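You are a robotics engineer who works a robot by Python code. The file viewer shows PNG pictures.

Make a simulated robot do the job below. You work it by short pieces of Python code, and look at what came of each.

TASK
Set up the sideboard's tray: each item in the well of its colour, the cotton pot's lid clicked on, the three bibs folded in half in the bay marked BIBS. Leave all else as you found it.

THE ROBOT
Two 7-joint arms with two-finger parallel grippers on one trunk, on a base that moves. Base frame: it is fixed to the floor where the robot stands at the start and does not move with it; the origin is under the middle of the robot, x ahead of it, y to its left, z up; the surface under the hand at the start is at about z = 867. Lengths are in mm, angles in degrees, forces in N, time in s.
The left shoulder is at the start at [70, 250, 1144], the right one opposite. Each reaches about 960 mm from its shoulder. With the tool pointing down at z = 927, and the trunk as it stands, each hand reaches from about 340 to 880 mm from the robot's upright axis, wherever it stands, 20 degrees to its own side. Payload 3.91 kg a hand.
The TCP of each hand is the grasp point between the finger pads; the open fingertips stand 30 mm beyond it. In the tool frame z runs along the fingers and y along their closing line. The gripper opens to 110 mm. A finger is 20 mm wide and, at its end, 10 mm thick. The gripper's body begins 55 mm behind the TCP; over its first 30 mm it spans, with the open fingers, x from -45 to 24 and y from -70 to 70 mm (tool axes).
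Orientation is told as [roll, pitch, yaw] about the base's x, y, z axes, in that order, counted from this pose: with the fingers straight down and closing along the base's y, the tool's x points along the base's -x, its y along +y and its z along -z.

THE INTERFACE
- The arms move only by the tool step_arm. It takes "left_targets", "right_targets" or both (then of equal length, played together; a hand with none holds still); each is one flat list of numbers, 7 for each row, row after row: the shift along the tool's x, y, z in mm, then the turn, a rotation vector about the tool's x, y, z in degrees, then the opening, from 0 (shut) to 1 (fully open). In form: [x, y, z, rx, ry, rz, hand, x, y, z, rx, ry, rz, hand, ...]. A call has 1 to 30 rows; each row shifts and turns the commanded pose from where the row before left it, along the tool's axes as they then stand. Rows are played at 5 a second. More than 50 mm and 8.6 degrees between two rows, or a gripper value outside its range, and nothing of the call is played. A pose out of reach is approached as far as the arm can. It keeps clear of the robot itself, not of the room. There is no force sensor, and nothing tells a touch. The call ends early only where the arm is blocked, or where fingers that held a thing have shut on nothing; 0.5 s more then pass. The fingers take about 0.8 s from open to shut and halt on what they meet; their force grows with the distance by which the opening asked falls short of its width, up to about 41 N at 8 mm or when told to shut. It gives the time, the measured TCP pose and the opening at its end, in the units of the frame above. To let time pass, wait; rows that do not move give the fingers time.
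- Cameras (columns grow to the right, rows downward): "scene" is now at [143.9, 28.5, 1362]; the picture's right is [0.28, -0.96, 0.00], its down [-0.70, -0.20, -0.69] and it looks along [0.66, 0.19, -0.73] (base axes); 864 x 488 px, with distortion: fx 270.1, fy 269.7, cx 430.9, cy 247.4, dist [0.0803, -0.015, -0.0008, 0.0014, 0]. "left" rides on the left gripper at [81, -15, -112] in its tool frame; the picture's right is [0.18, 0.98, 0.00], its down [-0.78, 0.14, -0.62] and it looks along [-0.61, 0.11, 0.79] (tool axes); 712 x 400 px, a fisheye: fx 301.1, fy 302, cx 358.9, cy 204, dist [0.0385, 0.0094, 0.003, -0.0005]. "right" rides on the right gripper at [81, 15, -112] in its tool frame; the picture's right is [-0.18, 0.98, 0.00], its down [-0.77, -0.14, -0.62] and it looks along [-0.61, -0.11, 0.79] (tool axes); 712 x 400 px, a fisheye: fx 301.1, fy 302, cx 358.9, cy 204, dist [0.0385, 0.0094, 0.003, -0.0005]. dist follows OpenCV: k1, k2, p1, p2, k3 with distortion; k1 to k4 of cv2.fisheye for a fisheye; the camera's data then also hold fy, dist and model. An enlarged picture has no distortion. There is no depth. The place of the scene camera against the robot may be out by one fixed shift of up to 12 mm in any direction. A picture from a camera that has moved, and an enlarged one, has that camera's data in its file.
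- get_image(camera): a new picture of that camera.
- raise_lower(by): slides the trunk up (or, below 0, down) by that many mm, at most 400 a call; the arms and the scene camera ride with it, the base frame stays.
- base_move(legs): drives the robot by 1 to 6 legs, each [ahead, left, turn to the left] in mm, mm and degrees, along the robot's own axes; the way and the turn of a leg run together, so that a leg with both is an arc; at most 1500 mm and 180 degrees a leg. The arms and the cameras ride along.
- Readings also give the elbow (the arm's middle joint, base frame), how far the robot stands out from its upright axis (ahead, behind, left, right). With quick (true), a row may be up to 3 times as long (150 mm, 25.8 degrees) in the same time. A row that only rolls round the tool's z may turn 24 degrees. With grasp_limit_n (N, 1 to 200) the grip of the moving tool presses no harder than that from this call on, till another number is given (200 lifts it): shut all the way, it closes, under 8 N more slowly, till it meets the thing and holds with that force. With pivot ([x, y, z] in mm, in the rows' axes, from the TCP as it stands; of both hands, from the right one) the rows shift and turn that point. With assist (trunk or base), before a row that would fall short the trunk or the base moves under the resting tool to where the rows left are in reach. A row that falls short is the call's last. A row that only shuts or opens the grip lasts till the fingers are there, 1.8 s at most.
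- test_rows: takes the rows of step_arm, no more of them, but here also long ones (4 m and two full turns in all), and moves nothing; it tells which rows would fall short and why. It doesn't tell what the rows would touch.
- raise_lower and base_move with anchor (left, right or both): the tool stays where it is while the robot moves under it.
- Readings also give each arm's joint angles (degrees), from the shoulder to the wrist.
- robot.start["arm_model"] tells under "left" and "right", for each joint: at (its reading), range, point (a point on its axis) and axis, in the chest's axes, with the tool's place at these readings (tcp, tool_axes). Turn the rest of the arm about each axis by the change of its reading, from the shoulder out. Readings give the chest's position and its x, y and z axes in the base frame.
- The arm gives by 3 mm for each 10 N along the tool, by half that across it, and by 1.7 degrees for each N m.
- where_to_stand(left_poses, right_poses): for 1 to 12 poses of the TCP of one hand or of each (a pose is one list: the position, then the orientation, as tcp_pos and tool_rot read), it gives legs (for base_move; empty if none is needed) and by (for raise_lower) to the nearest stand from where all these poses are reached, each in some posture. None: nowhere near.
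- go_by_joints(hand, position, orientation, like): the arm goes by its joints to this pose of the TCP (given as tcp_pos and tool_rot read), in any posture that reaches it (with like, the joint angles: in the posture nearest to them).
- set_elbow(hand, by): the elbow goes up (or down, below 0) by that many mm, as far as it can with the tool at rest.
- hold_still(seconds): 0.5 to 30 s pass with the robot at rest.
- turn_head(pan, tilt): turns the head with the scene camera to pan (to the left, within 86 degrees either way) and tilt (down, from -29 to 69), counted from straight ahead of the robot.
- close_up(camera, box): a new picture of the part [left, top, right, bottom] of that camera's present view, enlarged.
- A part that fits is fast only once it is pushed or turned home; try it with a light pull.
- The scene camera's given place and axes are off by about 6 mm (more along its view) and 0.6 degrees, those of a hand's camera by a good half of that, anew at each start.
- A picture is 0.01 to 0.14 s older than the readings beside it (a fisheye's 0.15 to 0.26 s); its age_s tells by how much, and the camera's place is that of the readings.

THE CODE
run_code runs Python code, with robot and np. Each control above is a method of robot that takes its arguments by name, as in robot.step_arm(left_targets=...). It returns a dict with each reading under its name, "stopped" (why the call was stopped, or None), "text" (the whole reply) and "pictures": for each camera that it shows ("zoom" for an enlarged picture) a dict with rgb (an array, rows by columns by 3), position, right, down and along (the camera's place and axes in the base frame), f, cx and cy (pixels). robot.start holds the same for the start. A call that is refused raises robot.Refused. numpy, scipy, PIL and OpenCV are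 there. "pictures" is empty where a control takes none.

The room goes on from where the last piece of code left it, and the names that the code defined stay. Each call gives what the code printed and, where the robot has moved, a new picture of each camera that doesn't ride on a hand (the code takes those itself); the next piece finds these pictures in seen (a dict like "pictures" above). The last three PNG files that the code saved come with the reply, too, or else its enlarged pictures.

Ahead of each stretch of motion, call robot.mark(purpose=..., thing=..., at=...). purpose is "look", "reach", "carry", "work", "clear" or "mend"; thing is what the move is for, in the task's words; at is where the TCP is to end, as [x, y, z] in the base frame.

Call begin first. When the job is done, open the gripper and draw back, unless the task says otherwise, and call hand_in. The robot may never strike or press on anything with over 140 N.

Request:
begin()

```text
The code runs in /workdir/runs/start0.
time: 0.0
left_tcp_pos: [461.9, 535.8, 1068.5]
left_tool_rot: [0.4, 0.3, -0.3]
left_finger_gap: 110.2
left_joint angles: [137.6, 84.3, -123.0, 106.4, 97.8, -102.9, 21.3]
left_elbow: [115.9, 645.9, 1178.1]
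right_tcp_pos: [583.2, 101.1, 1027.2]
right_tool_rot: [-0.2, 0.1, 0.0]
right_finger_gap: 110.2
right_joint angles: [94.3, 3.1, -84.2, 78.5, 92.8, -96.8, 75.8]
right_elbow: [469.0, -252.0, 1174.9]
trunk travel left (down, up): [-579.0, 361.0]
robot x, y, heading: [3.7, -0.9, -0.1]
stands out: [630.0, 290.0, 720.0, 320.0]
chest position: [4.0, 2.7, 1143.3]
chest axes: [[1.0, 0.0, -0.0036], [0.0, 1.0, -0.0022], [0.0036, 0.0022, 1.0]]
head pan, tilt: [16.0, 46.3]
at 0 s; pictures: scene
```

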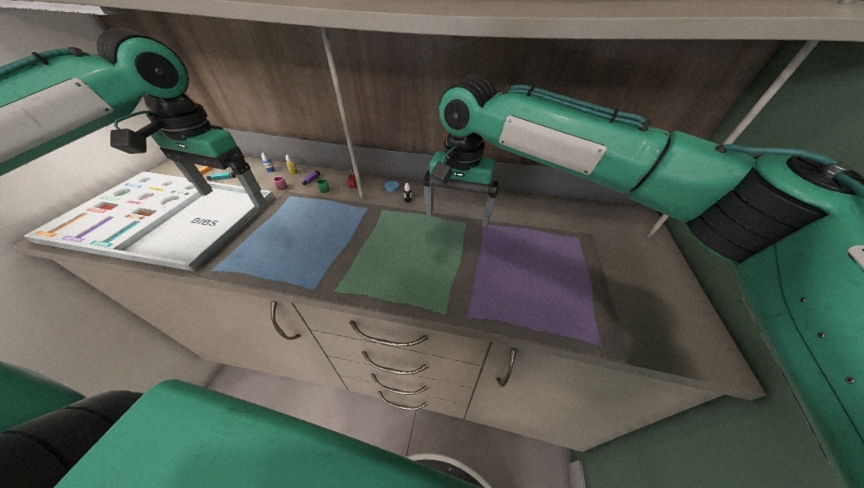

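```python
from PIL import Image
import cv2, json
print(robot.start.keys())
print(robot.start['arm_model'])
def save(p,name):
    Image.fromarray(p['rgb']).save(name)
r=robot.close_up(camera='scene',box=[10,140,290,290]); print(r['text']); save(r['pictures']['zoom'],'a.png')
r=robot.close_up(camera='scene',box=[240,130,440,230]); save(r['pictures']['zoom'],'b.png')
r=robot.get_image(camera='left'); save(r['pictures']['left'],'c.png')
print({k:v for k,v in r['pictures']['left'].items() if k!='rgb'})
```

```text
dict_keys(['stopped', 'text', 'time', 'left_tcp_pos', 'left_tool_rot', 'left_finger_gap', 'left_joint angles', 'left_elbow', 'right_tcp_pos', 'right_tool_rot', 'right_finger_gap', 'right_joint angles', 'right_elbow', 'trunk travel left (down, up)', 'robot x, y, heading', 'stands out', 'chest position', 'chest axes', 'head pan, tilt', 'pictures', 'arm_model'])
{'left': {'at': [137.58, 84.32, -122.96, 106.39, 97.79, -102.88, 21.29], 'range': [[-66.0, 170.0], [-23.0, 147.0], [-147.0, 147.0], [2.0, 144.0], [-164.0, 164.0], [-115.0, 115.0], [-172.0, 172.0]], 'point': [[65.9, 171.9, 1.0], [65.9, 247.5, 1.1], [73.9, 366.9, 10.2], [111.8, 643.8, 36.4], [225.8, 619.6, 65.4], [453.8, 528.8, 121.0], [453.9, 529.5, 66.0]], 'axis': [[0.0, -1.0, -0.0022], [-0.7406, -0.0015, 0.672], [-0.0665, -0.9949, -0.0755], [0.2576, 0.056, -0.9646], [-0.906, 0.3609, -0.221], [-0.3676, -0.9299, -0.0116], [-0.0024, -0.0115, 0.9999]], 'slides': [False, False, False, False, False, False, False], 'tcp': [454.2, 531.0, -69.0], 'tool_axes': [[-1.0, 0.0049, -0.0023], [0.0048, 0.9999, 0.0115], [0.0024, 0.0115, -0.9999]]}, 'right': {'at': [94.26, 3.12, -84.22, 78.46, 92.82, -96.78, 75.75], 'range': [[-66.0, 170.0], [-23.0, 147.0], [-147.0, 147.0], [2.0, 144.0], [-164.0, 164.0], [-115.0, 115.0], [-172.0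, 172.0]], 'point': [[65.9, -176.9, 0.2], [65.9, -252.5, 0.0], [185.4, -259.1, 9.3], [465.1, -254.5, 33.2], [513.3, -145.6, 48.5], [574.8, 96.4, 78.8], [575.2, 96.5, 23.8]], 'axis': [[0.0, -1.0, -0.0022], [0.0778, 0.0022, -0.997], [0.9955, -0.0546, 0.0776], [-0.0829, -0.1028, 0.9912], [0.2444, 0.9622, 0.1202], [0.969, -0.2469, 0.0059], [0.0062, 0.0007, -1.0]], 'slides': [False, False, False, False, False, False, False], 'tcp': [576.0, 96.6, -111.2], 'tool_axes': [[-1.0, 0.0008, -0.0062], [0.0008, 1.0, 0.0007], [0.0062, 0.0007, -1.0]]}}
3.33 times; it has an f, cx and cy of its own
{'position': array([ 380.7,  520.4, 1180. ]), 'right': array([-0.1731,  0.9848,  0.0079]), 'down': array([0.7788, 0.132 , 0.6132]), 'along': array([ 0.6028,  0.1123, -0.7899]), 'f': 301.1, 'cx': 358.9, 'cy': 204.0, 'fy': 302.0, 'dist': array([ 0.0385,  0.0094,  0.003 , -0.0005]), 'model': 'fisheye', 'age_s': 0.228}
at 0 s; pictures: a.png, b.png, c.png
```

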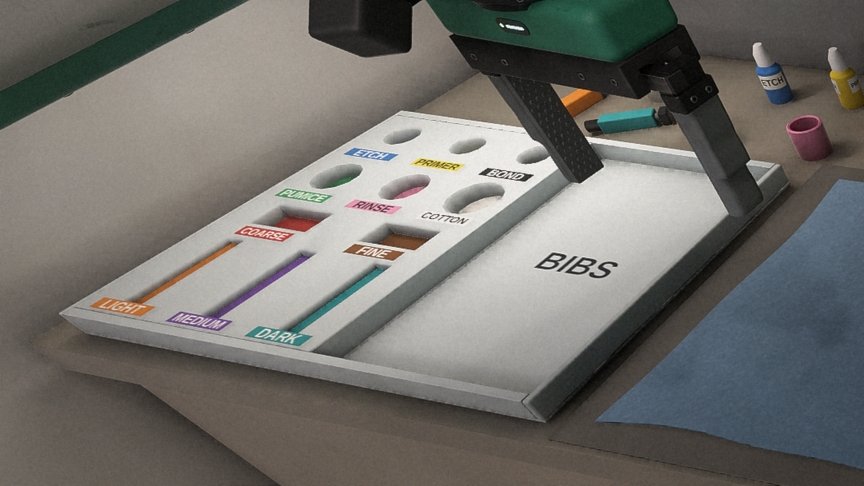

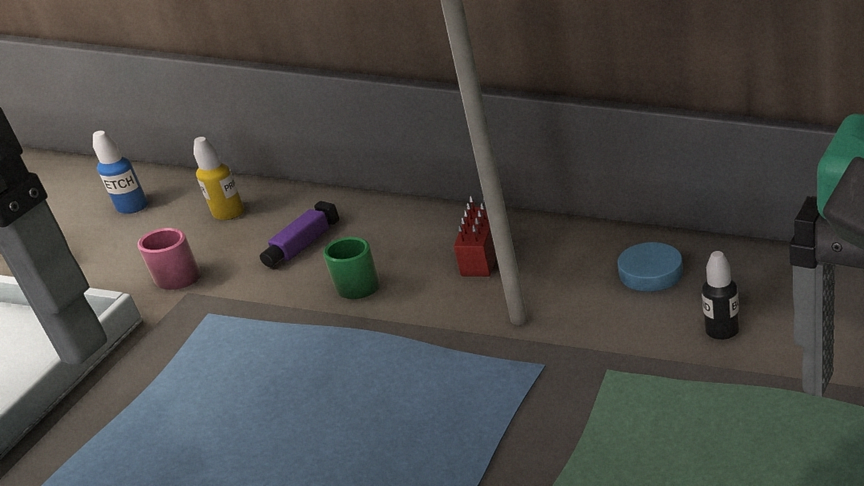

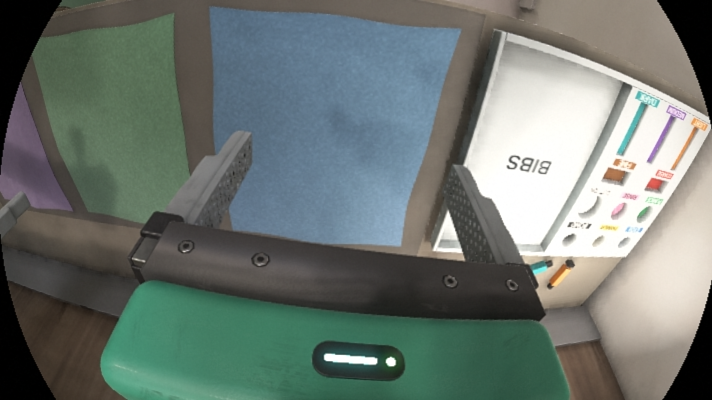

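```python
r=robot.get_image(camera='right'); save(r['pictures']['right'],'c.png'); R0=r['pictures']['right']
r=robot.get_image(camera='left');L0=r['pictures']['left']
r=robot.get_image(camera='scene');S0=r['pictures']['scene']
print({k:v for k,v in S0.items() if k!='rgb'})
print({k:v for k,v in R0.items() if k!='rgb'})
r=robot.close_up(camera='scene',box=[420,150,700,310]); save(r['pictures']['zoom'],'a.png')
r=robot.close_up(camera='left',box=[480,60,712,320]); save(r['pictures']['zoom'],'b.png')
print({k:v for k,v in r['pictures']['zoom'].items() if k!='rgb'}, r['pictures']['zoom']['rgb'].shape)
```

```text
{'position': array([ 143.9,   28.5, 1362. ]), 'right': array([ 0.2752, -0.9614,  0.0011]), 'down': array([-0.6977, -0.2006, -0.6878]), 'along': array([ 0.6614,  0.1885, -0.7259]), 'f': 270.1, 'cx': 430.9, 'cy': 247.4, 'fy': 269.7, 'dist': array([ 0.0803, -0.015 , -0.0008,  0.0014,  0.    ]), 'model': 'radial', 'age_s': 0.106}
{'position': array([ 502.7,  114.7, 1139. ]), 'right': array([ 0.1791,  0.9838, -0.0036]), 'down': array([ 0.7756, -0.139 ,  0.6157]), 'along': array([ 0.6053, -0.113 , -0.7879]), 'f': 301.1, 'cx': 358.9, 'cy': 204.0, 'fy': 302.0, 'dist': array([ 0.0385,  0.0094,  0.003 , -0.0005]), 'model': 'fisheye', 'age_s': 0.199}
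{'position': array([ 380.7,  520.4, 1180. ]), 'right': array([-0.1731,  0.9848,  0.0079]), 'down': array([0.7788, 0.132 , 0.6132]), 'along': array([ 0.6028,  0.1123, -0.7899]), 'f': 166.0, 'cx': 355.9, 'cy': 355.9, 'age_s': 0.228} (712, 712, 3)
at 0 s; pictures: c.png, a.png, b.png
```

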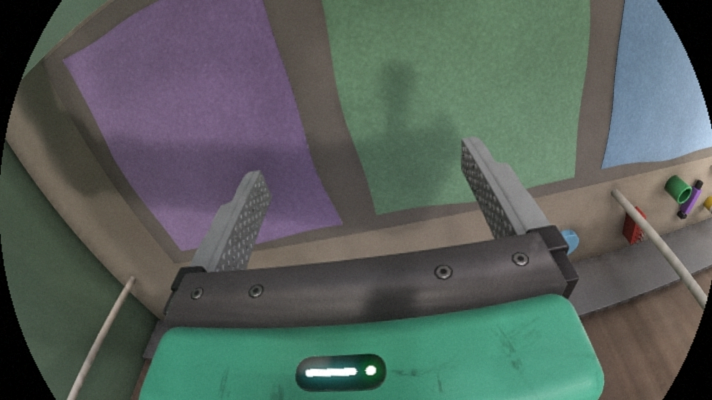

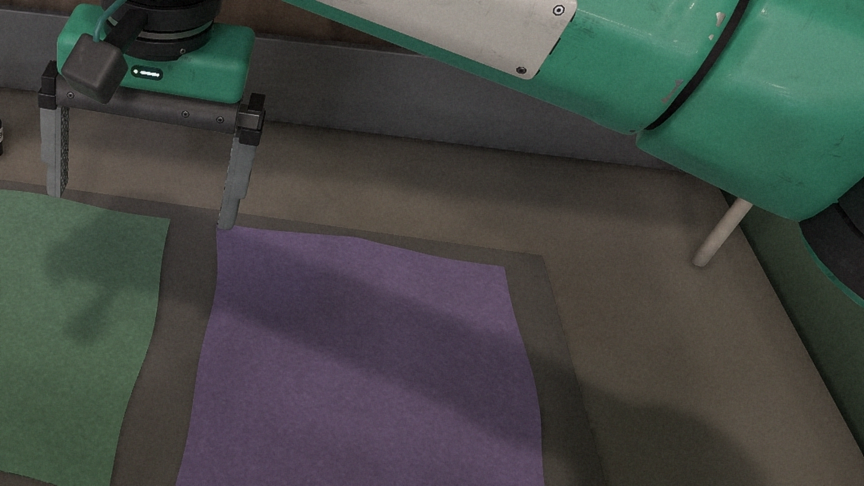

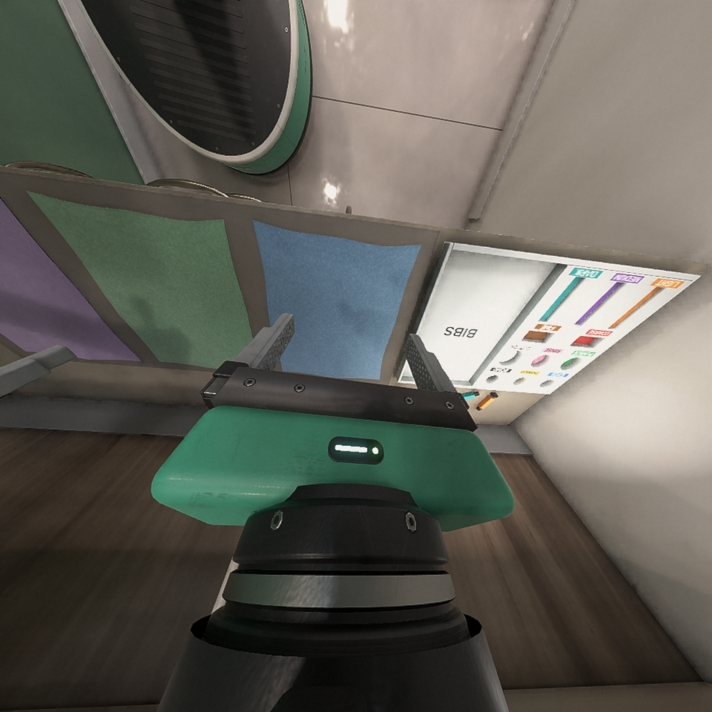

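```python
from scipy.spatial.transform import Rotation as Rot
def camR(p): return np.array([p['right'],p['down'],p['along']],float)
def orthon(M):
    U,S,Vt=np.linalg.svd(M); return U@Vt
def proj(p,P):
    P=np.atleast_2d(np.array(P,float))
    Q=(P-p['position'])@orthon(camR(p)).T
    fx=p['f'];fy=p.get('fy',fx)
    m=p.get('model')
    if m=='fisheye':
        r=np.hypot(Q[:,0],Q[:,1]); th=np.arctan2(r,Q[:,2]); k=p['dist']
        thd=th*(1+k[0]*th**2+k[1]*th**4+k[2]*th**6+k[3]*th**8)
        s=thd/np.maximum(r,1e-9)
        x=Q[:,0]*s;y=Q[:,1]*s
    else:
        x=Q[:,0]/Q[:,2];y=Q[:,1]/Q[:,2]
        if m=='radial':
            k1,k2,p1,p2,k3=p['dist'];r2=x*x+y*y
            s=1+k1*r2+k2*r2**2+k3*r2**3
            x,y=x*s+2*p1*x*y+p2*(r2+2*x*x), y*s+p1*(r2+2*y*y)+2*p2*x*y
            bad=r2>4.5
            x=np.where(bad,-99,x)
        x=np.where(Q[:,2]<=0,-99,x)
    return np.stack([x*fx+p['cx'],y*fy+p['cy']],1)
def ray(p,uv):
    uv=np.atleast_2d(np.array(uv,float))
    fx=p['f'];fy=p.get('fy',fx)
    x=(uv[:,0]-p['cx'])/fx;y=(uv[:,1]-p['cy'])/fy
    m=p.get('model')
    if m=='fisheye':
        thd=np.hypot(x,y);th=thd.copy();k=p['dist']
        for i in range(30): th=thd/(1+k[0]*th**2+k[1]*th**4+k[2]*th**6+k[3]*th**8)
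        s=np.sin(th)/np.maximum(thd,1e-9)
        d=np.stack([x*s,y*s,np.cos(th)],1)
    else:
        if m=='radial':
            k1,k2,p1,p2,k3=p['dist'];x0,y0=x.copy(),y.copy()
            for i in range(50):
                r2=x*x+y*y;s=1+k1*r2+k2*r2**2+k3*r2**3
                x,y=(x0-(2*p1*x*y+p2*(r2+2*x*x)))/s,(y0-(p1*(r2+2*y*y)+2*p2*x*y))/s
        d=np.stack([x,y,np.ones_like(x)],1)
    d=d@orthon(camR(p))
    return d/np.linalg.norm(d,axis=1,keepdims=True)
def onz(p,uv,z):
    d=ray(p,uv);o=np.array(p['position'],float)
    t=(z-o[2])/d[:,2]
    return o+d*t[:,None]
def tri(obs):
    A=np.zeros((3,3));b=np.zeros(3);L=[]
    for p,uv in obs:
        d=ray(p,uv)[0];o=np.array(p['position'],float);M=np.eye(3)-np.outer(d,d);A+=M;b+=M@o;L.append((M,o))
    X=np.linalg.solve(A,b)
    return X,[round(float(np.linalg.norm(M@(X-o))),1) for M,o in L]
def ortho(p,x0,x1,y0,y1,z,s=1.0,grid=50):
    # image: up = +x, left = +y
    xs=np.arange(x1,x0,-1/s);ys=np.arange(y1,y0,-1/s)
    Y,X=np.meshgrid(ys,xs)
    uv=proj(p,np.stack([X.ravel(),Y.ravel(),np.full(X.size,z)],1)).astype(np.float32)
    im=cv2.remap(p['rgb'],uv[:,0].reshape(X.shape),uv[:,1].reshape(X.shape),cv2.INTER_CUBIC).copy()
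    if grid:
        ov=im.copy()
        for x in np.arange(np.ceil(x0/grid)*grid,x1,grid):
            v=int(round((x1-x)*s));cv2.line(ov,(0,v),(im.shape[1],v),(255,255,0),1)
        for y in np.arange(np.ceil(y0/grid)*grid,y1,grid):
            u=int(round((y1-y)*s));cv2.line(ov,(u,0),(u,im.shape[0]),(255,255,0),1)
        im=cv2.addWeighted(ov,0.3,im,0.7,0)
        for x in np.arange(np.ceil(x0/grid)*grid,x1,grid):
            v=int(round((x1-x)*s));cv2.putText(im,str(int(x)),(2,v-2),0,0.4,(255,0,0),1)
        for y in np.arange(np.ceil(y0/grid)*grid,y1,grid):
            u=int(round((y1-y)*s));cv2.putText(im,str(int(y)),(u+2,12),0,0.4,(255,0,0),1)
    return im
def sv(im,n): Image.fromarray(im).save(n)
sv(ortho(S0,300,950,-450,1200,867,0.9),'a.png')
sv(ortho(L0,300,950,-450,1200,867,0.9),'b.png')
sv(ortho(R0,300,950,-450,1200,867,0.9),'c.png')
```

```text
at 0 s; pictures: a.png, b.png, c.png
```

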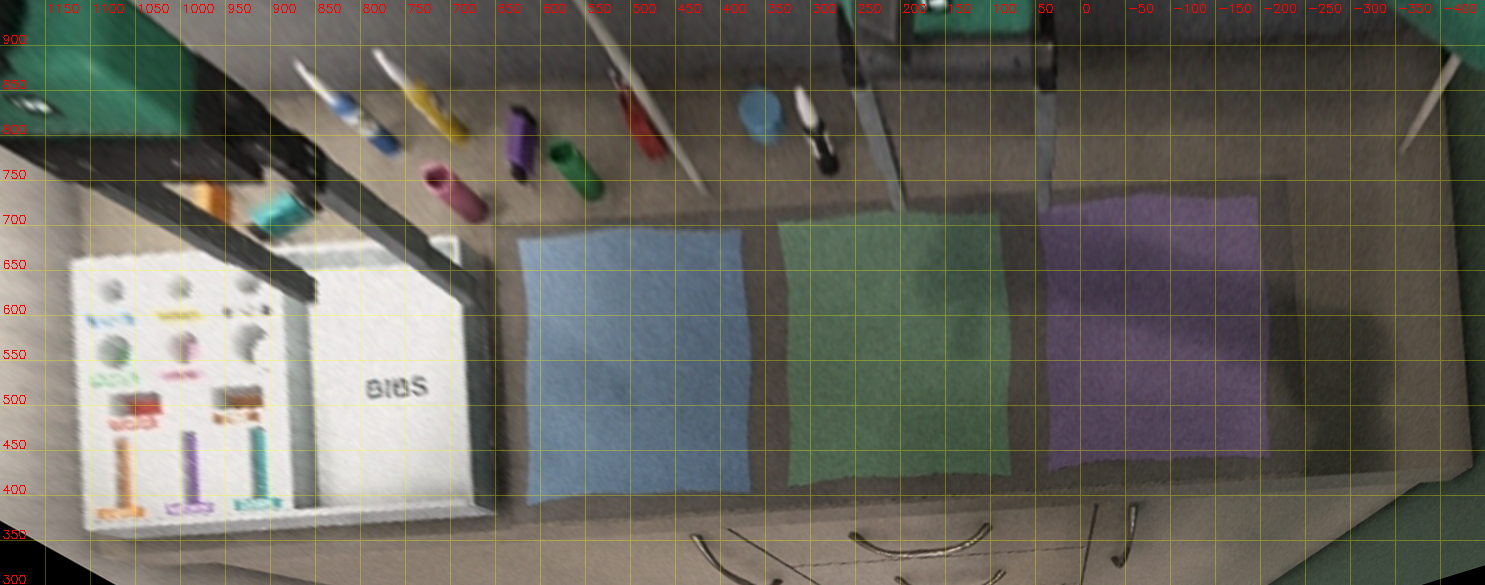

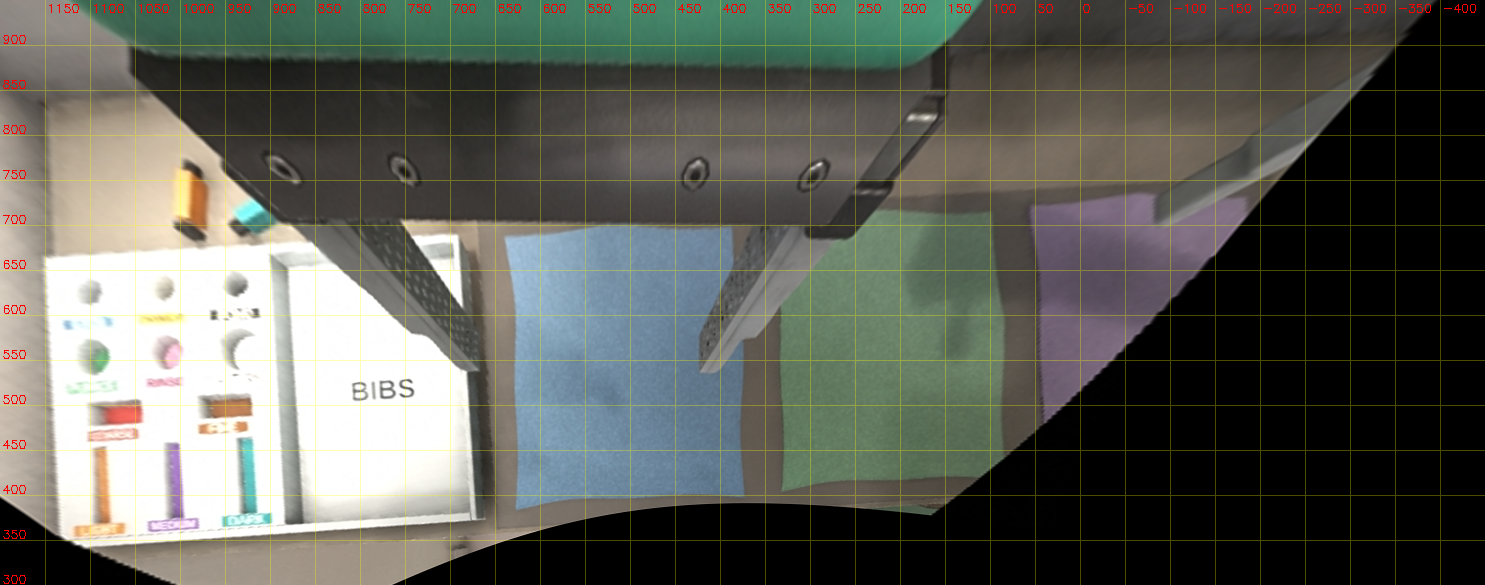

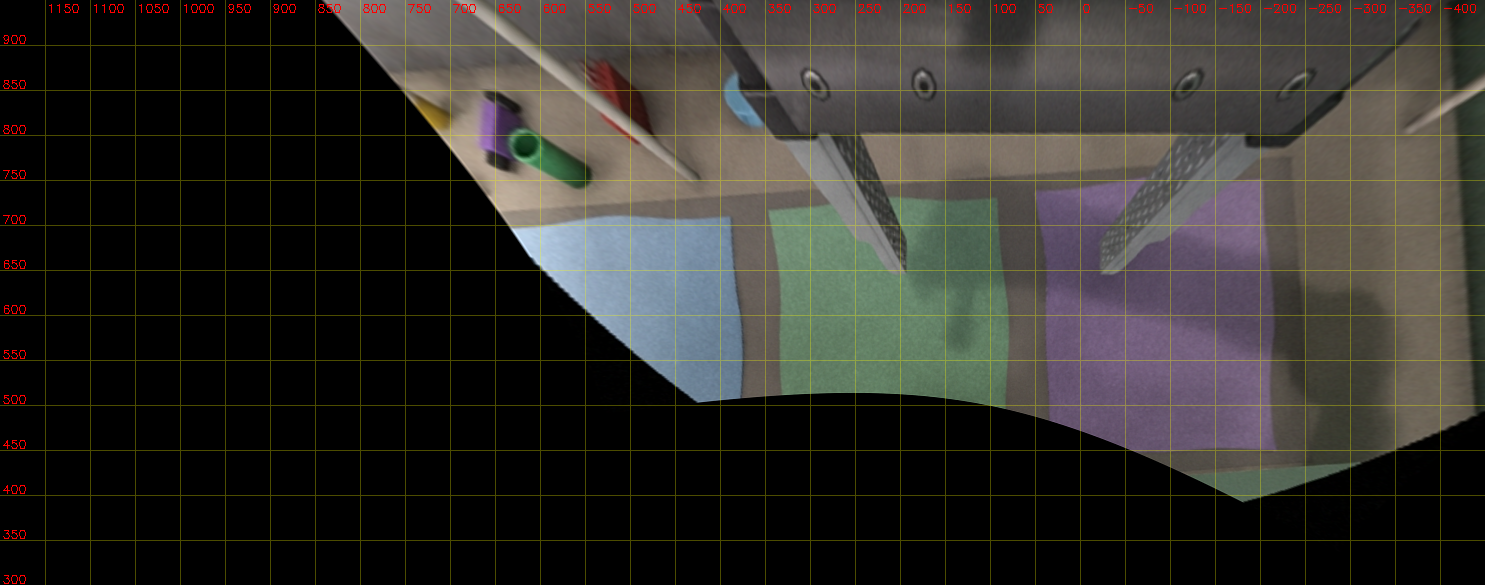

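```python
r=robot.close_up(camera='scene',box=[150,120,294,201]); save(r['pictures']['zoom'],'a.png')
r=robot.close_up(camera='scene',box=[0,0,864,244]); save(r['pictures']['zoom'],'b.png')
print({k:v for k,v in r['pictures']['zoom'].items() if k!='rgb'}, r['pictures']['zoom']['rgb'].shape)
r=robot.close_up(camera='left',box=[520,220,620,320]); save(r['pictures']['zoom'],'c.png')
print({k:v for k,v in r['pictures']['zoom'].items() if k!='rgb'}, r['pictures']['zoom']['rgb'].shape)
```

```text
{'position': array([ 143.9,   28.5, 1362. ]), 'right': array([ 0.2752, -0.9614,  0.0011]), 'down': array([-0.6977, -0.2006, -0.6878]), 'along': array([ 0.6614,  0.1885, -0.7259]), 'f': 297.8, 'cx': 433.1, 'cy': 260.5, 'age_s': 0.106} (486, 864, 3)
{'position': array([ 380.7,  520.4, 1180. ]), 'right': array([-0.1731,  0.9848,  0.0079]), 'down': array([0.7788, 0.132 , 0.6132]), 'along': array([ 0.6028,  0.1123, -0.7899]), 'f': 1194.7, 'cx': -698.8, 'cy': 8.7, 'age_s': 0.228} (712, 712, 3)
at 0 s; pictures: a.png, b.png, c.png
```

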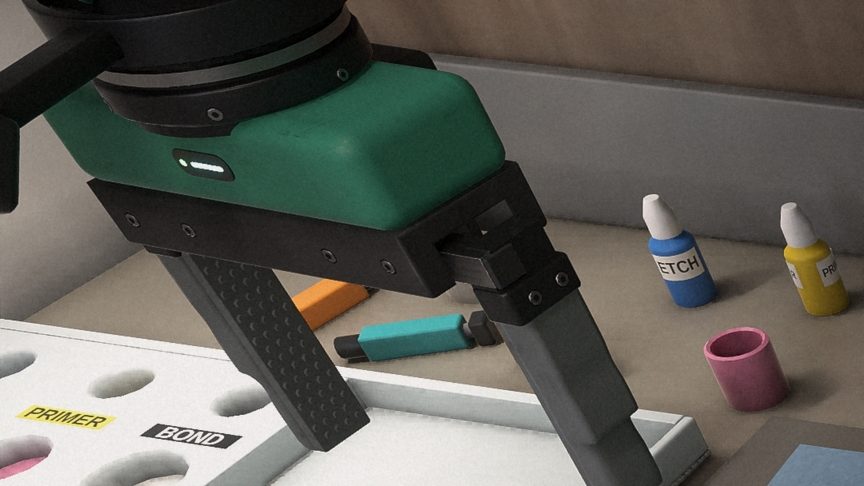

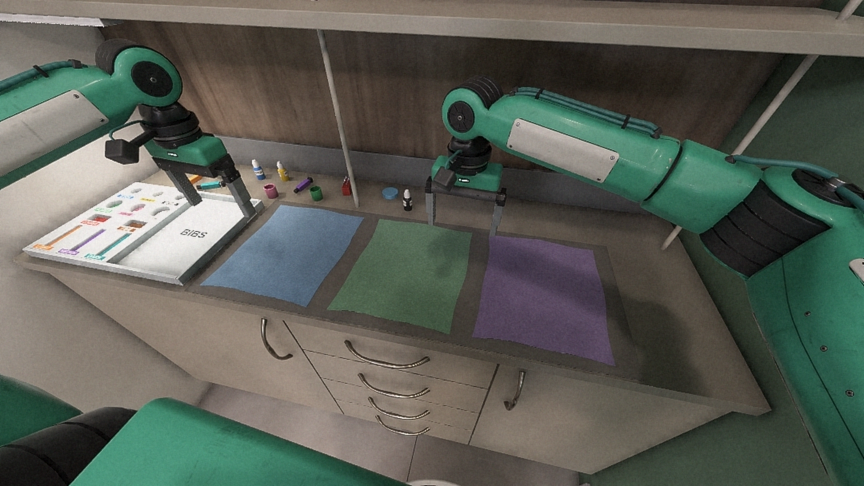

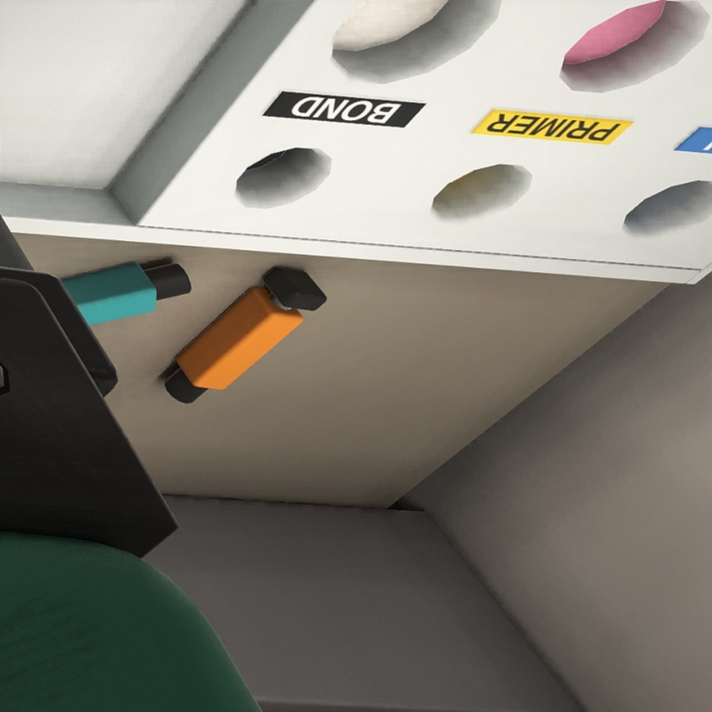

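```python
def cu(cam,box,name=None):
    r=robot.close_up(camera=cam,box=[int(round(b)) for b in box]); p=r['pictures']['zoom']
    if name: save(p,name)
    return p
# post
pb=onz(S0,[(362,198),(649,236)],867);print('post feet',pb)
for foot,uv in zip(pb,[(324,28),(811,41)]):
    d=ray(S0,uv)[0];o=S0['position'];t=np.dot(foot[:2]-o[:2],d[:2])/np.dot(d[:2],d[:2]);print(o+t*d)
LW=cu('left',[480,60,712,320])
print('wall/floor', onz(LW,[(470,220),(580,0),(480,205)],0))
print('counter corner', onz(LW,[(510,425),(709,265),(550,393)],867))
for z in (150,200,250,300): print(z,onz(LW,[(240,168),(292,130),(298,50),(150,120),(80,10)],z).round())
print(onz(LW,[(250,175),(300,140),(312,60)],50).round())
Z1=cu('left',[430,20,600,190],'a.png');Z2=cu('left',[560,70,712,270],'b.png')
Z3=cu('scene',[20,165,164,246],'c.png')
for z in (Z1,Z2,Z3):print({k:v for k,v in z.items() if k in('f','cx','cy')},z['rgb'].shape)
```

```text
post feet [[ 735.48460585  414.29223597  867.        ]
 [ 783.85341363 -358.72088826  867.        ]]
[ 737.68757238  410.8712303  1256.66291465]
[ 785.71954435 -355.60266159 1254.44613871]
wall/floor [[ 239.66774153 1145.21742713    0.        ]
 [-352.2910647  1173.48637474    0.        ]
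 [ 174.35980523 1161.32911693    0.        ]]
counter corner [[ 835.56721314 1162.33780389  867.        ]
 [ 326.53718158 1123.02429195  867.        ]
 [ 660.07616365 1149.3780858   867.        ]]
150 [[ 272.   19.  150.]
 [ 134.  238.  150.]
 [ -33.  266.  150.]
 [ 202. -279.  150.]
 [  18. -370.  150.]]
200 [[ 277.   44.  200.]
 [ 146.  252.  200.]
 [ -13.  279.  200.]
 [ 211. -240.  200.]
 [  36. -327.  200.]]
250 [[ 282.   68.  250.]
 [ 158.  265.  250.]
 [   7.  291.  250.]
 [ 220. -201.  250.]
 [  53. -284.  250.]]
300 [[ 287.   92.  300.]
 [ 170.  279.  300.]
 [  27.  303.  300.]
 [ 228. -163.  300.]
 [  71. -241.  300.]]
[[276.  11.  50.]
 [131. 243.  50.]
 [-63. 291.  50.]]
{'f': 789.7, 'cx': -189.9, 'cy': 717.7} (712, 712, 3)
{'f': 282.4, 'cx': 106.2, 'cy': 605.6} (712, 712, 3)
{'f': 1713.2, 'cx': 2422.9, 'cy': 492.2} (486, 864, 3)
at 0 s; pictures: a.png, b.png, c.png
```

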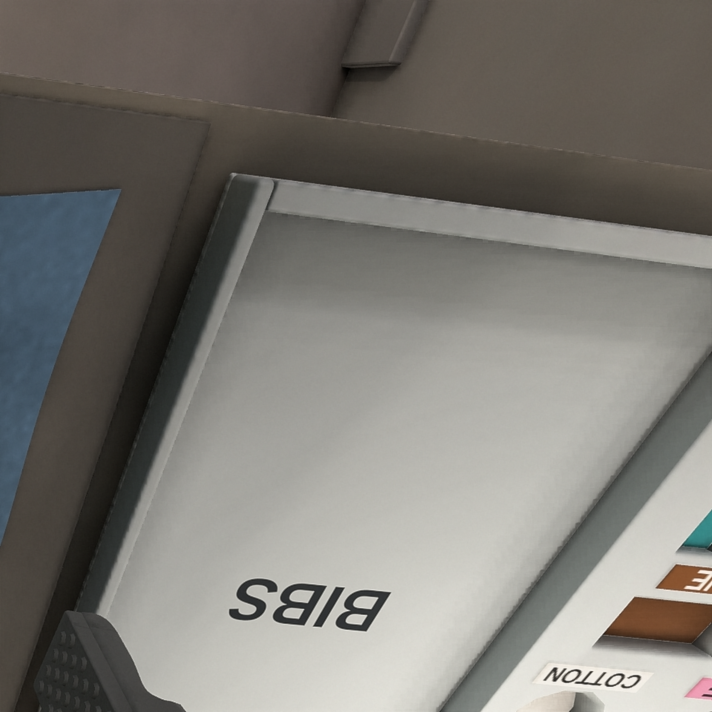

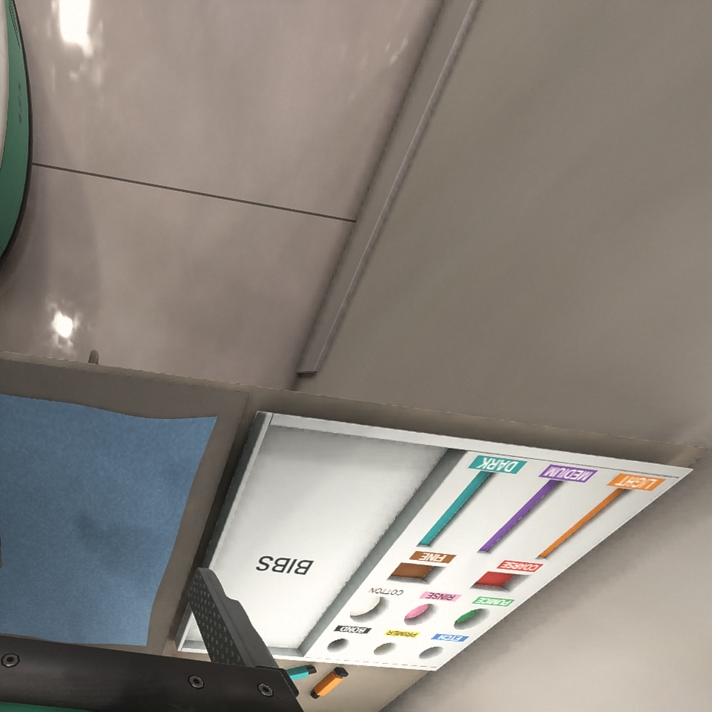

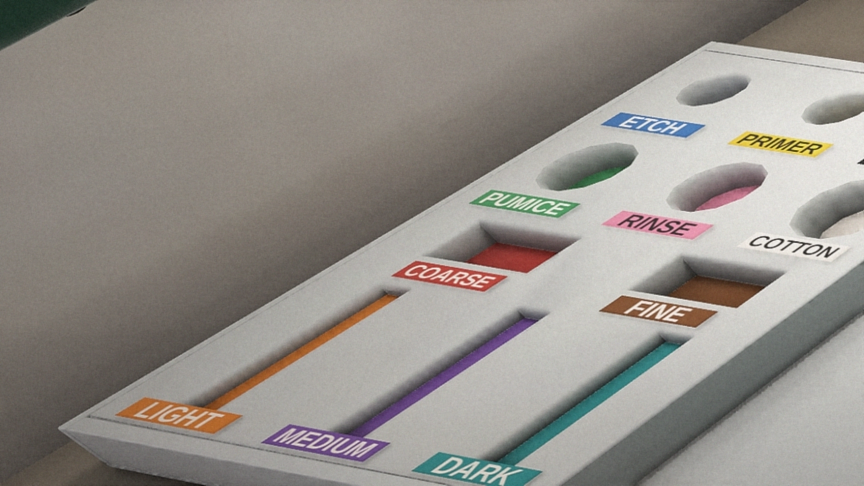

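```python
RREF=np.diag([-1.,1,-1])
def RM(rpy): return Rot.from_euler('xyz',rpy,degrees=True).as_matrix()@RREF
def RPY(R): return Rot.from_matrix(R@RREF).as_euler('xyz',degrees=True)
ST=dict(robot.start)
def pose(h): return np.array(ST[h+'_tcp_pos'],float),RM(ST[h+'_tool_rot'])
p,R=pose('left')
print('cam in tool',R.T@(L0['position']-p), (camR(L0)@R).round(4))
p2,R2=pose('right')
print('cam in tool',R2.T@(R0['position']-p2), (camR(R0)@R2).round(4))
F1=cu('left',[190,115,280,205]);F2=cu('left',[425,145,515,235])
def mark(pic,pts,col=(255,0,0),im=None):
    im=pic['rgb'].copy() if im is None else im
    for u,v in proj(pic,pts):
        if abs(u)<5000 and abs(v)<5000: cv2.drawMarker(im,(int(round(u)),int(round(v))),col,cv2.MARKER_CROSS,9,1)
    return im
g=110.2/2
pts=[p+R@np.array([x,s*y,z]) for x in(-10,10) for s in(-1,1) for y in (g,g+10) for z in (30,0)]
sv(mark(F1,pts),'a.png');sv(mark(F2,pts),'b.png')
```

```text
cam in tool [  81.70095111  -15.04912883 -111.18151065] [[ 1.783e-01  9.839e-01 -1.000e-04]
 [-7.749e-01  1.404e-01 -6.163e-01]
 [-6.063e-01  1.100e-01  7.875e-01]]
cam in tool [  80.6950051    13.21015334 -111.70612338] [[-1.791e-01  9.838e-01 -1.000e-04]
 [-7.745e-01 -1.412e-01 -6.166e-01]
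 [-6.067e-01 -1.103e-01  7.872e-01]]
at 0 s; pictures: a.png, b.png
```

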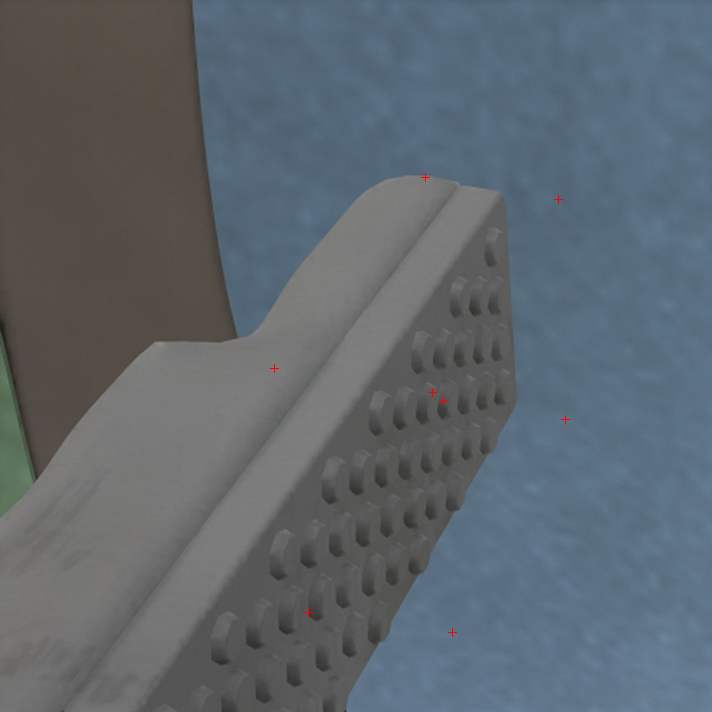

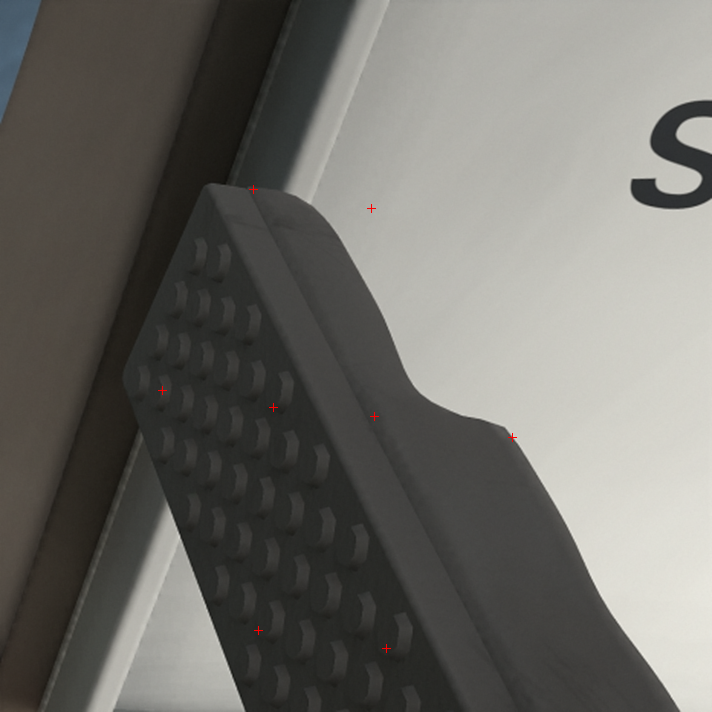

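```python
from scipy.optimize import least_squares
CAMNOM={'left':(np.array([81.,-15,-112]),orthon(camR(L0)@R)),'right':(np.array([81.,15,-112]),orthon(camR(R0)@R2))}
def toolcam(pic,t,Rc):
    q=dict(pic);q['position']=t;q['right'],q['down'],q['along']=Rc;return q
def fitcam(h,obs):
    t0,Rc0=CAMNOM[h]
    def f(v):
        Rc=Rc0@Rot.from_rotvec(v[3:],degrees=True).as_matrix()
        r=[]
        for pic,P,uv in obs: r+=list((proj(toolcam(pic,t0+v[:3],Rc),P)[0]-uv)/3)
        return r+list(v[:3]/3)+list(v[3:]/0.3)
    s=least_squares(f,np.zeros(6));print(s.x.round(2),(np.array(s.fun[:-6])*3).round(1))
    return t0+s.x[:3],Rc0@Rot.from_rotvec(s.x[3:],degrees=True).as_matrix()
FOBS={'left':[(F1,(10,-g,30),(504,191)),(F1,(-10,-g,30),(517,405)),(F2,(10,g,30),(206,182)),(F2,(-10,g,30),(121,376))]}
CAM={'left':fitcam('left',FOBS['left'])}
G1=cu('right',[205,150,295,240],'a.png');G2=cu('right',[430,120,520,210],'b.png')
```

```text
[0.74 3.65 1.04 0.09 0.13 0.  ] [ 1.3 -3.5  0.1  4.   1.1 -4.1 -2.5  4.2]
at 0 s; pictures: a.png, b.png
```

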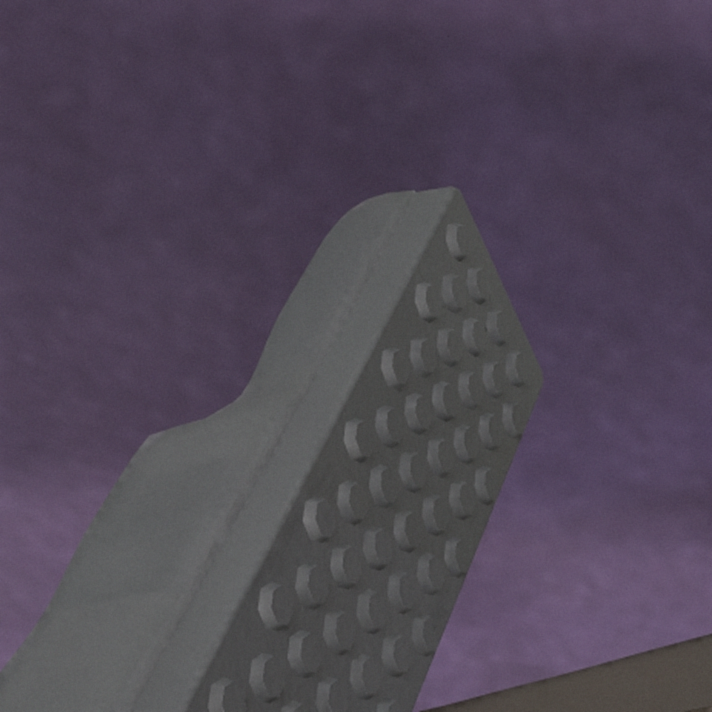

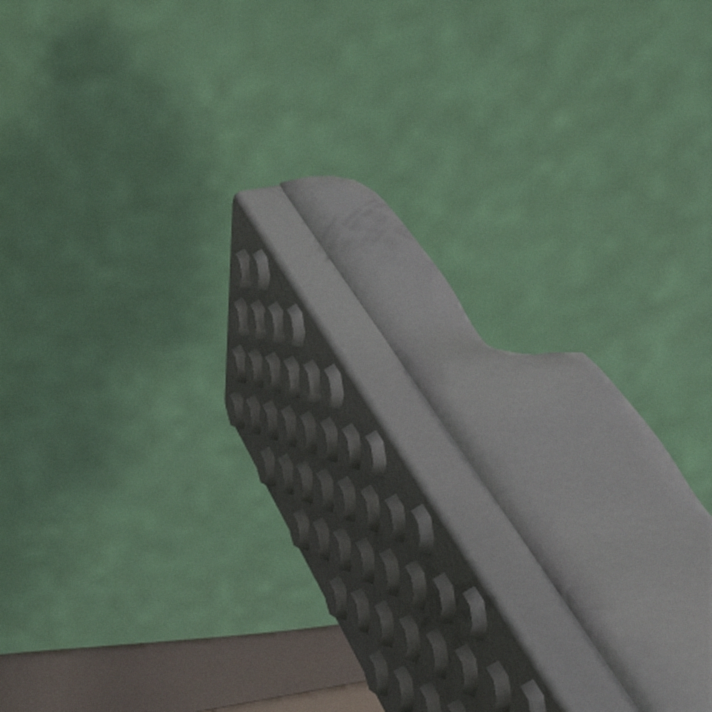

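```python
FOBS['right']=[(G1,(10,-g,30),(458,185)),(G1,(-10,-g,30),(546,383)),(G2,(10,g,30),(234,192)),(G2,(-10,g,30),(224,410))]
CAM['right']=fitcam('right',FOBS['right'])
def upd(r,show=True):
    for k,v in r.items():
        if k not in('pictures',): ST[k]=v
    if show:
        print('t',r.get('time'),'stopped:',r.get('stopped'))
        for h in('left','right'):
            if h+'_tcp_pos' in r: print(' ',h,r[h+'_tcp_pos'],r[h+'_tool_rot'],'gap',r[h+'_finger_gap'],'elb',r.get(h+'_elbow'),'q',r.get(h+'_joint angles'))
    return r
def fixcam(pic,h):
    # corrected hand camera: told place + fitted offset in tool frame
    t0,Rc0=CAMNOM[h];t,Rc=CAM[h]
    Rt=orthon(camR(pic)).T@Rc0   # tool axes in base
    q=dict(pic);q['position']=np.array(pic['position'])+Rt@(t-t0);q['right'],q['down'],q['along']=Rc@Rt.T
    q['Rt']=Rt;q['tcp']=np.array(pic['position'])-Rt@t0;q['raw']={k:pic[k] for k in('position','right','down','along')}
    return q
def img(cam,name=None):
    p=robot.get_image(camera=cam)['pictures'][cam]
    if name: save(p,name)
    return fixcam(p,cam) if cam!='scene' else p
def zoom(cam,box,name=None):
    p=cu(cam,box,name)
    return fixcam(p,cam) if cam!='scene' else p
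robot.mark(purpose='reach',thing='the items and the tray',at=[492,886,1068])
r=upd(robot.base_move(legs=[[28,350,0]],anchor='right'));print(r['text'])
r=upd(robot.turn_head(pan=32,tilt=42),False)
S1=img('scene');L1=img('left','a.png')
```

```text
[ 2.85 -1.03  2.79 -0.01 -0.03  0.06] [-1.  -1.4  1.9  1.3 -0.7 -2.6 -0.2  2.7]
t 7.8 stopped: None
  left [488.9, 891.0, 1068.2] [0.3, 0.3, -0.3] gap 110.2 elb [143.0, 1000.9, 1176.1] q [137.6, 84.3, -122.9, 106.1, 97.9, -103.0, 21.0]
  right [583.0, 105.9, 1027.5] [-0.2, 0.2, 0.0] gap 110.2 elb [367.0, -190.8, 1158.0] q [92.9, 50.5, -82.0, 107.4, 94.8, -99.4, 57.4]
time: 7.8
left_tcp_pos: [488.9, 891.0, 1068.2]
left_tool_rot: [0.3, 0.3, -0.3]
left_finger_gap: 110.2
left_joint angles: [137.6, 84.3, -122.9, 106.1, 97.9, -103.0, 21.0]
left_elbow: [143.0, 1000.9, 1176.1]
right_tcp_pos: [583.0, 105.9, 1027.5]
right_tool_rot: [-0.2, 0.2, 0.0]
right_finger_gap: 110.2
right_joint angles: [92.9, 50.5, -82.0, 107.4, 94.8, -99.4, 57.4]
right_elbow: [367.0, -190.8, 1158.0]
trunk travel left (down, up): [-577.0, 363.0]
robot x, y, heading: [28.0, 355.6, 0.0]
stands out: [610.0, 290.0, 720.0, 620.0]
chest position: [31.1, 355.9, 1141.9]
chest axes: [[1.0, 0.0005, -0.0031], [-0.0005, 1.0, -0.0012], [0.0031, 0.0012, 1.0]]
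head pan, tilt: [16.0, 46.3]
at 9 s; pictures: scene, a.png
```

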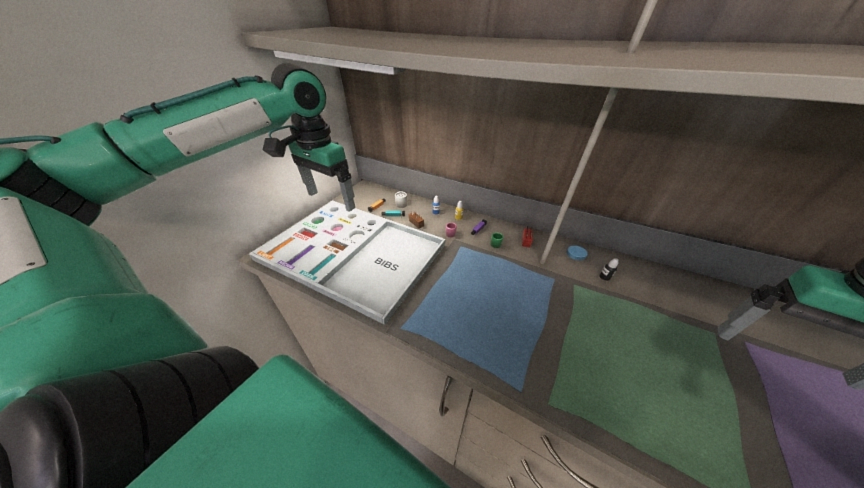

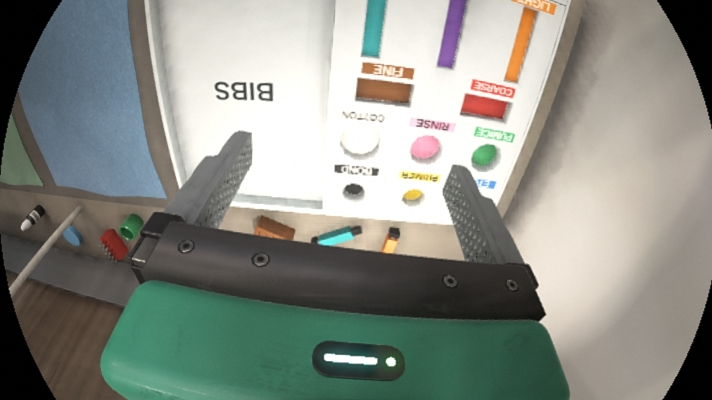

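```python
A1=zoom('scene',[350,170,494,251],'a.png');A2=zoom('scene',[460,200,628,294],'b.png')
A3=zoom('scene',[240,195,400,290],'c.png')
```

```text
at 9 s; pictures: a.png, b.png, c.png
```

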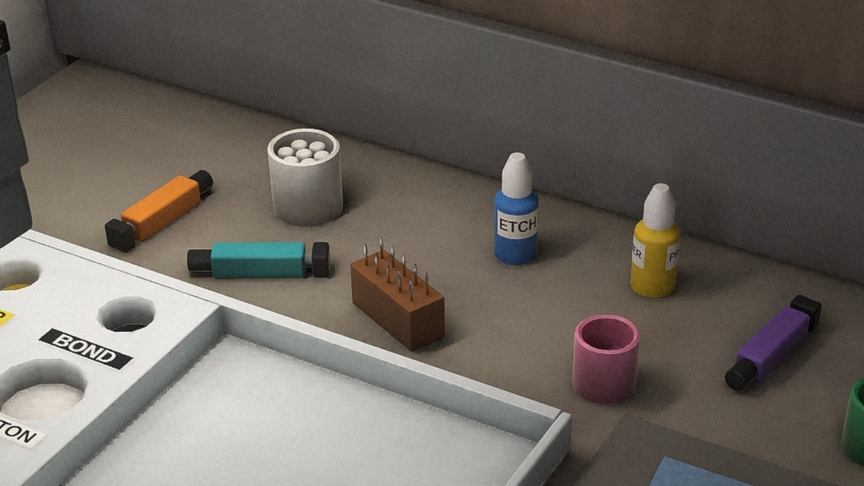

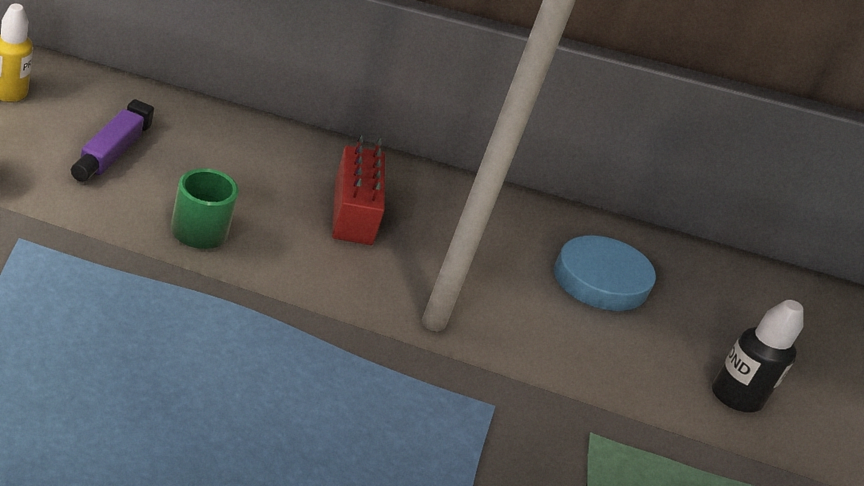

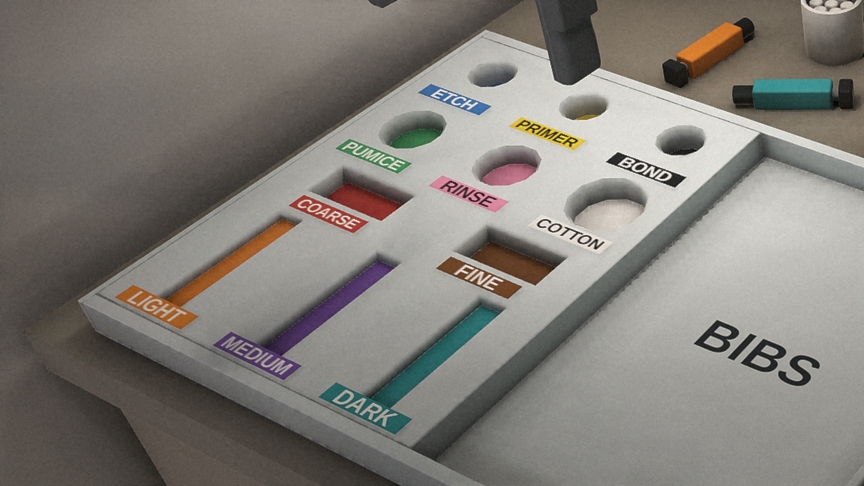

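```python
B1=zoom('left',[325,40,535,230],'a.png');B2=zoom('left',[130,0,600,250],'b.png');B3=zoom('left',[240,180,420,280],'c.png')
for z in (B1,B2,B3):print({k:v for k,v in z.items() if k in('f','cx','cy','position')},z['rgb'].shape)
```

```text
{'position': array([ 407.37511054,  878.75733616, 1179.08711988]), 'f': 843.6, 'cx': 104.3, 'cy': 597.5} (712, 712, 3)
{'position': array([ 407.37511054,  878.75733616, 1179.08711988]), 'f': 312.5, 'cx': 341.9, 'cy': 482.4} (712, 712, 3)
{'position': array([ 407.37511054,  878.75733616, 1179.08711988]), 'f': 1127.0, 'cx': 475.7, 'cy': 251.4} (712, 712, 3)
at 9 s; pictures: a.png, b.png, c.png
```

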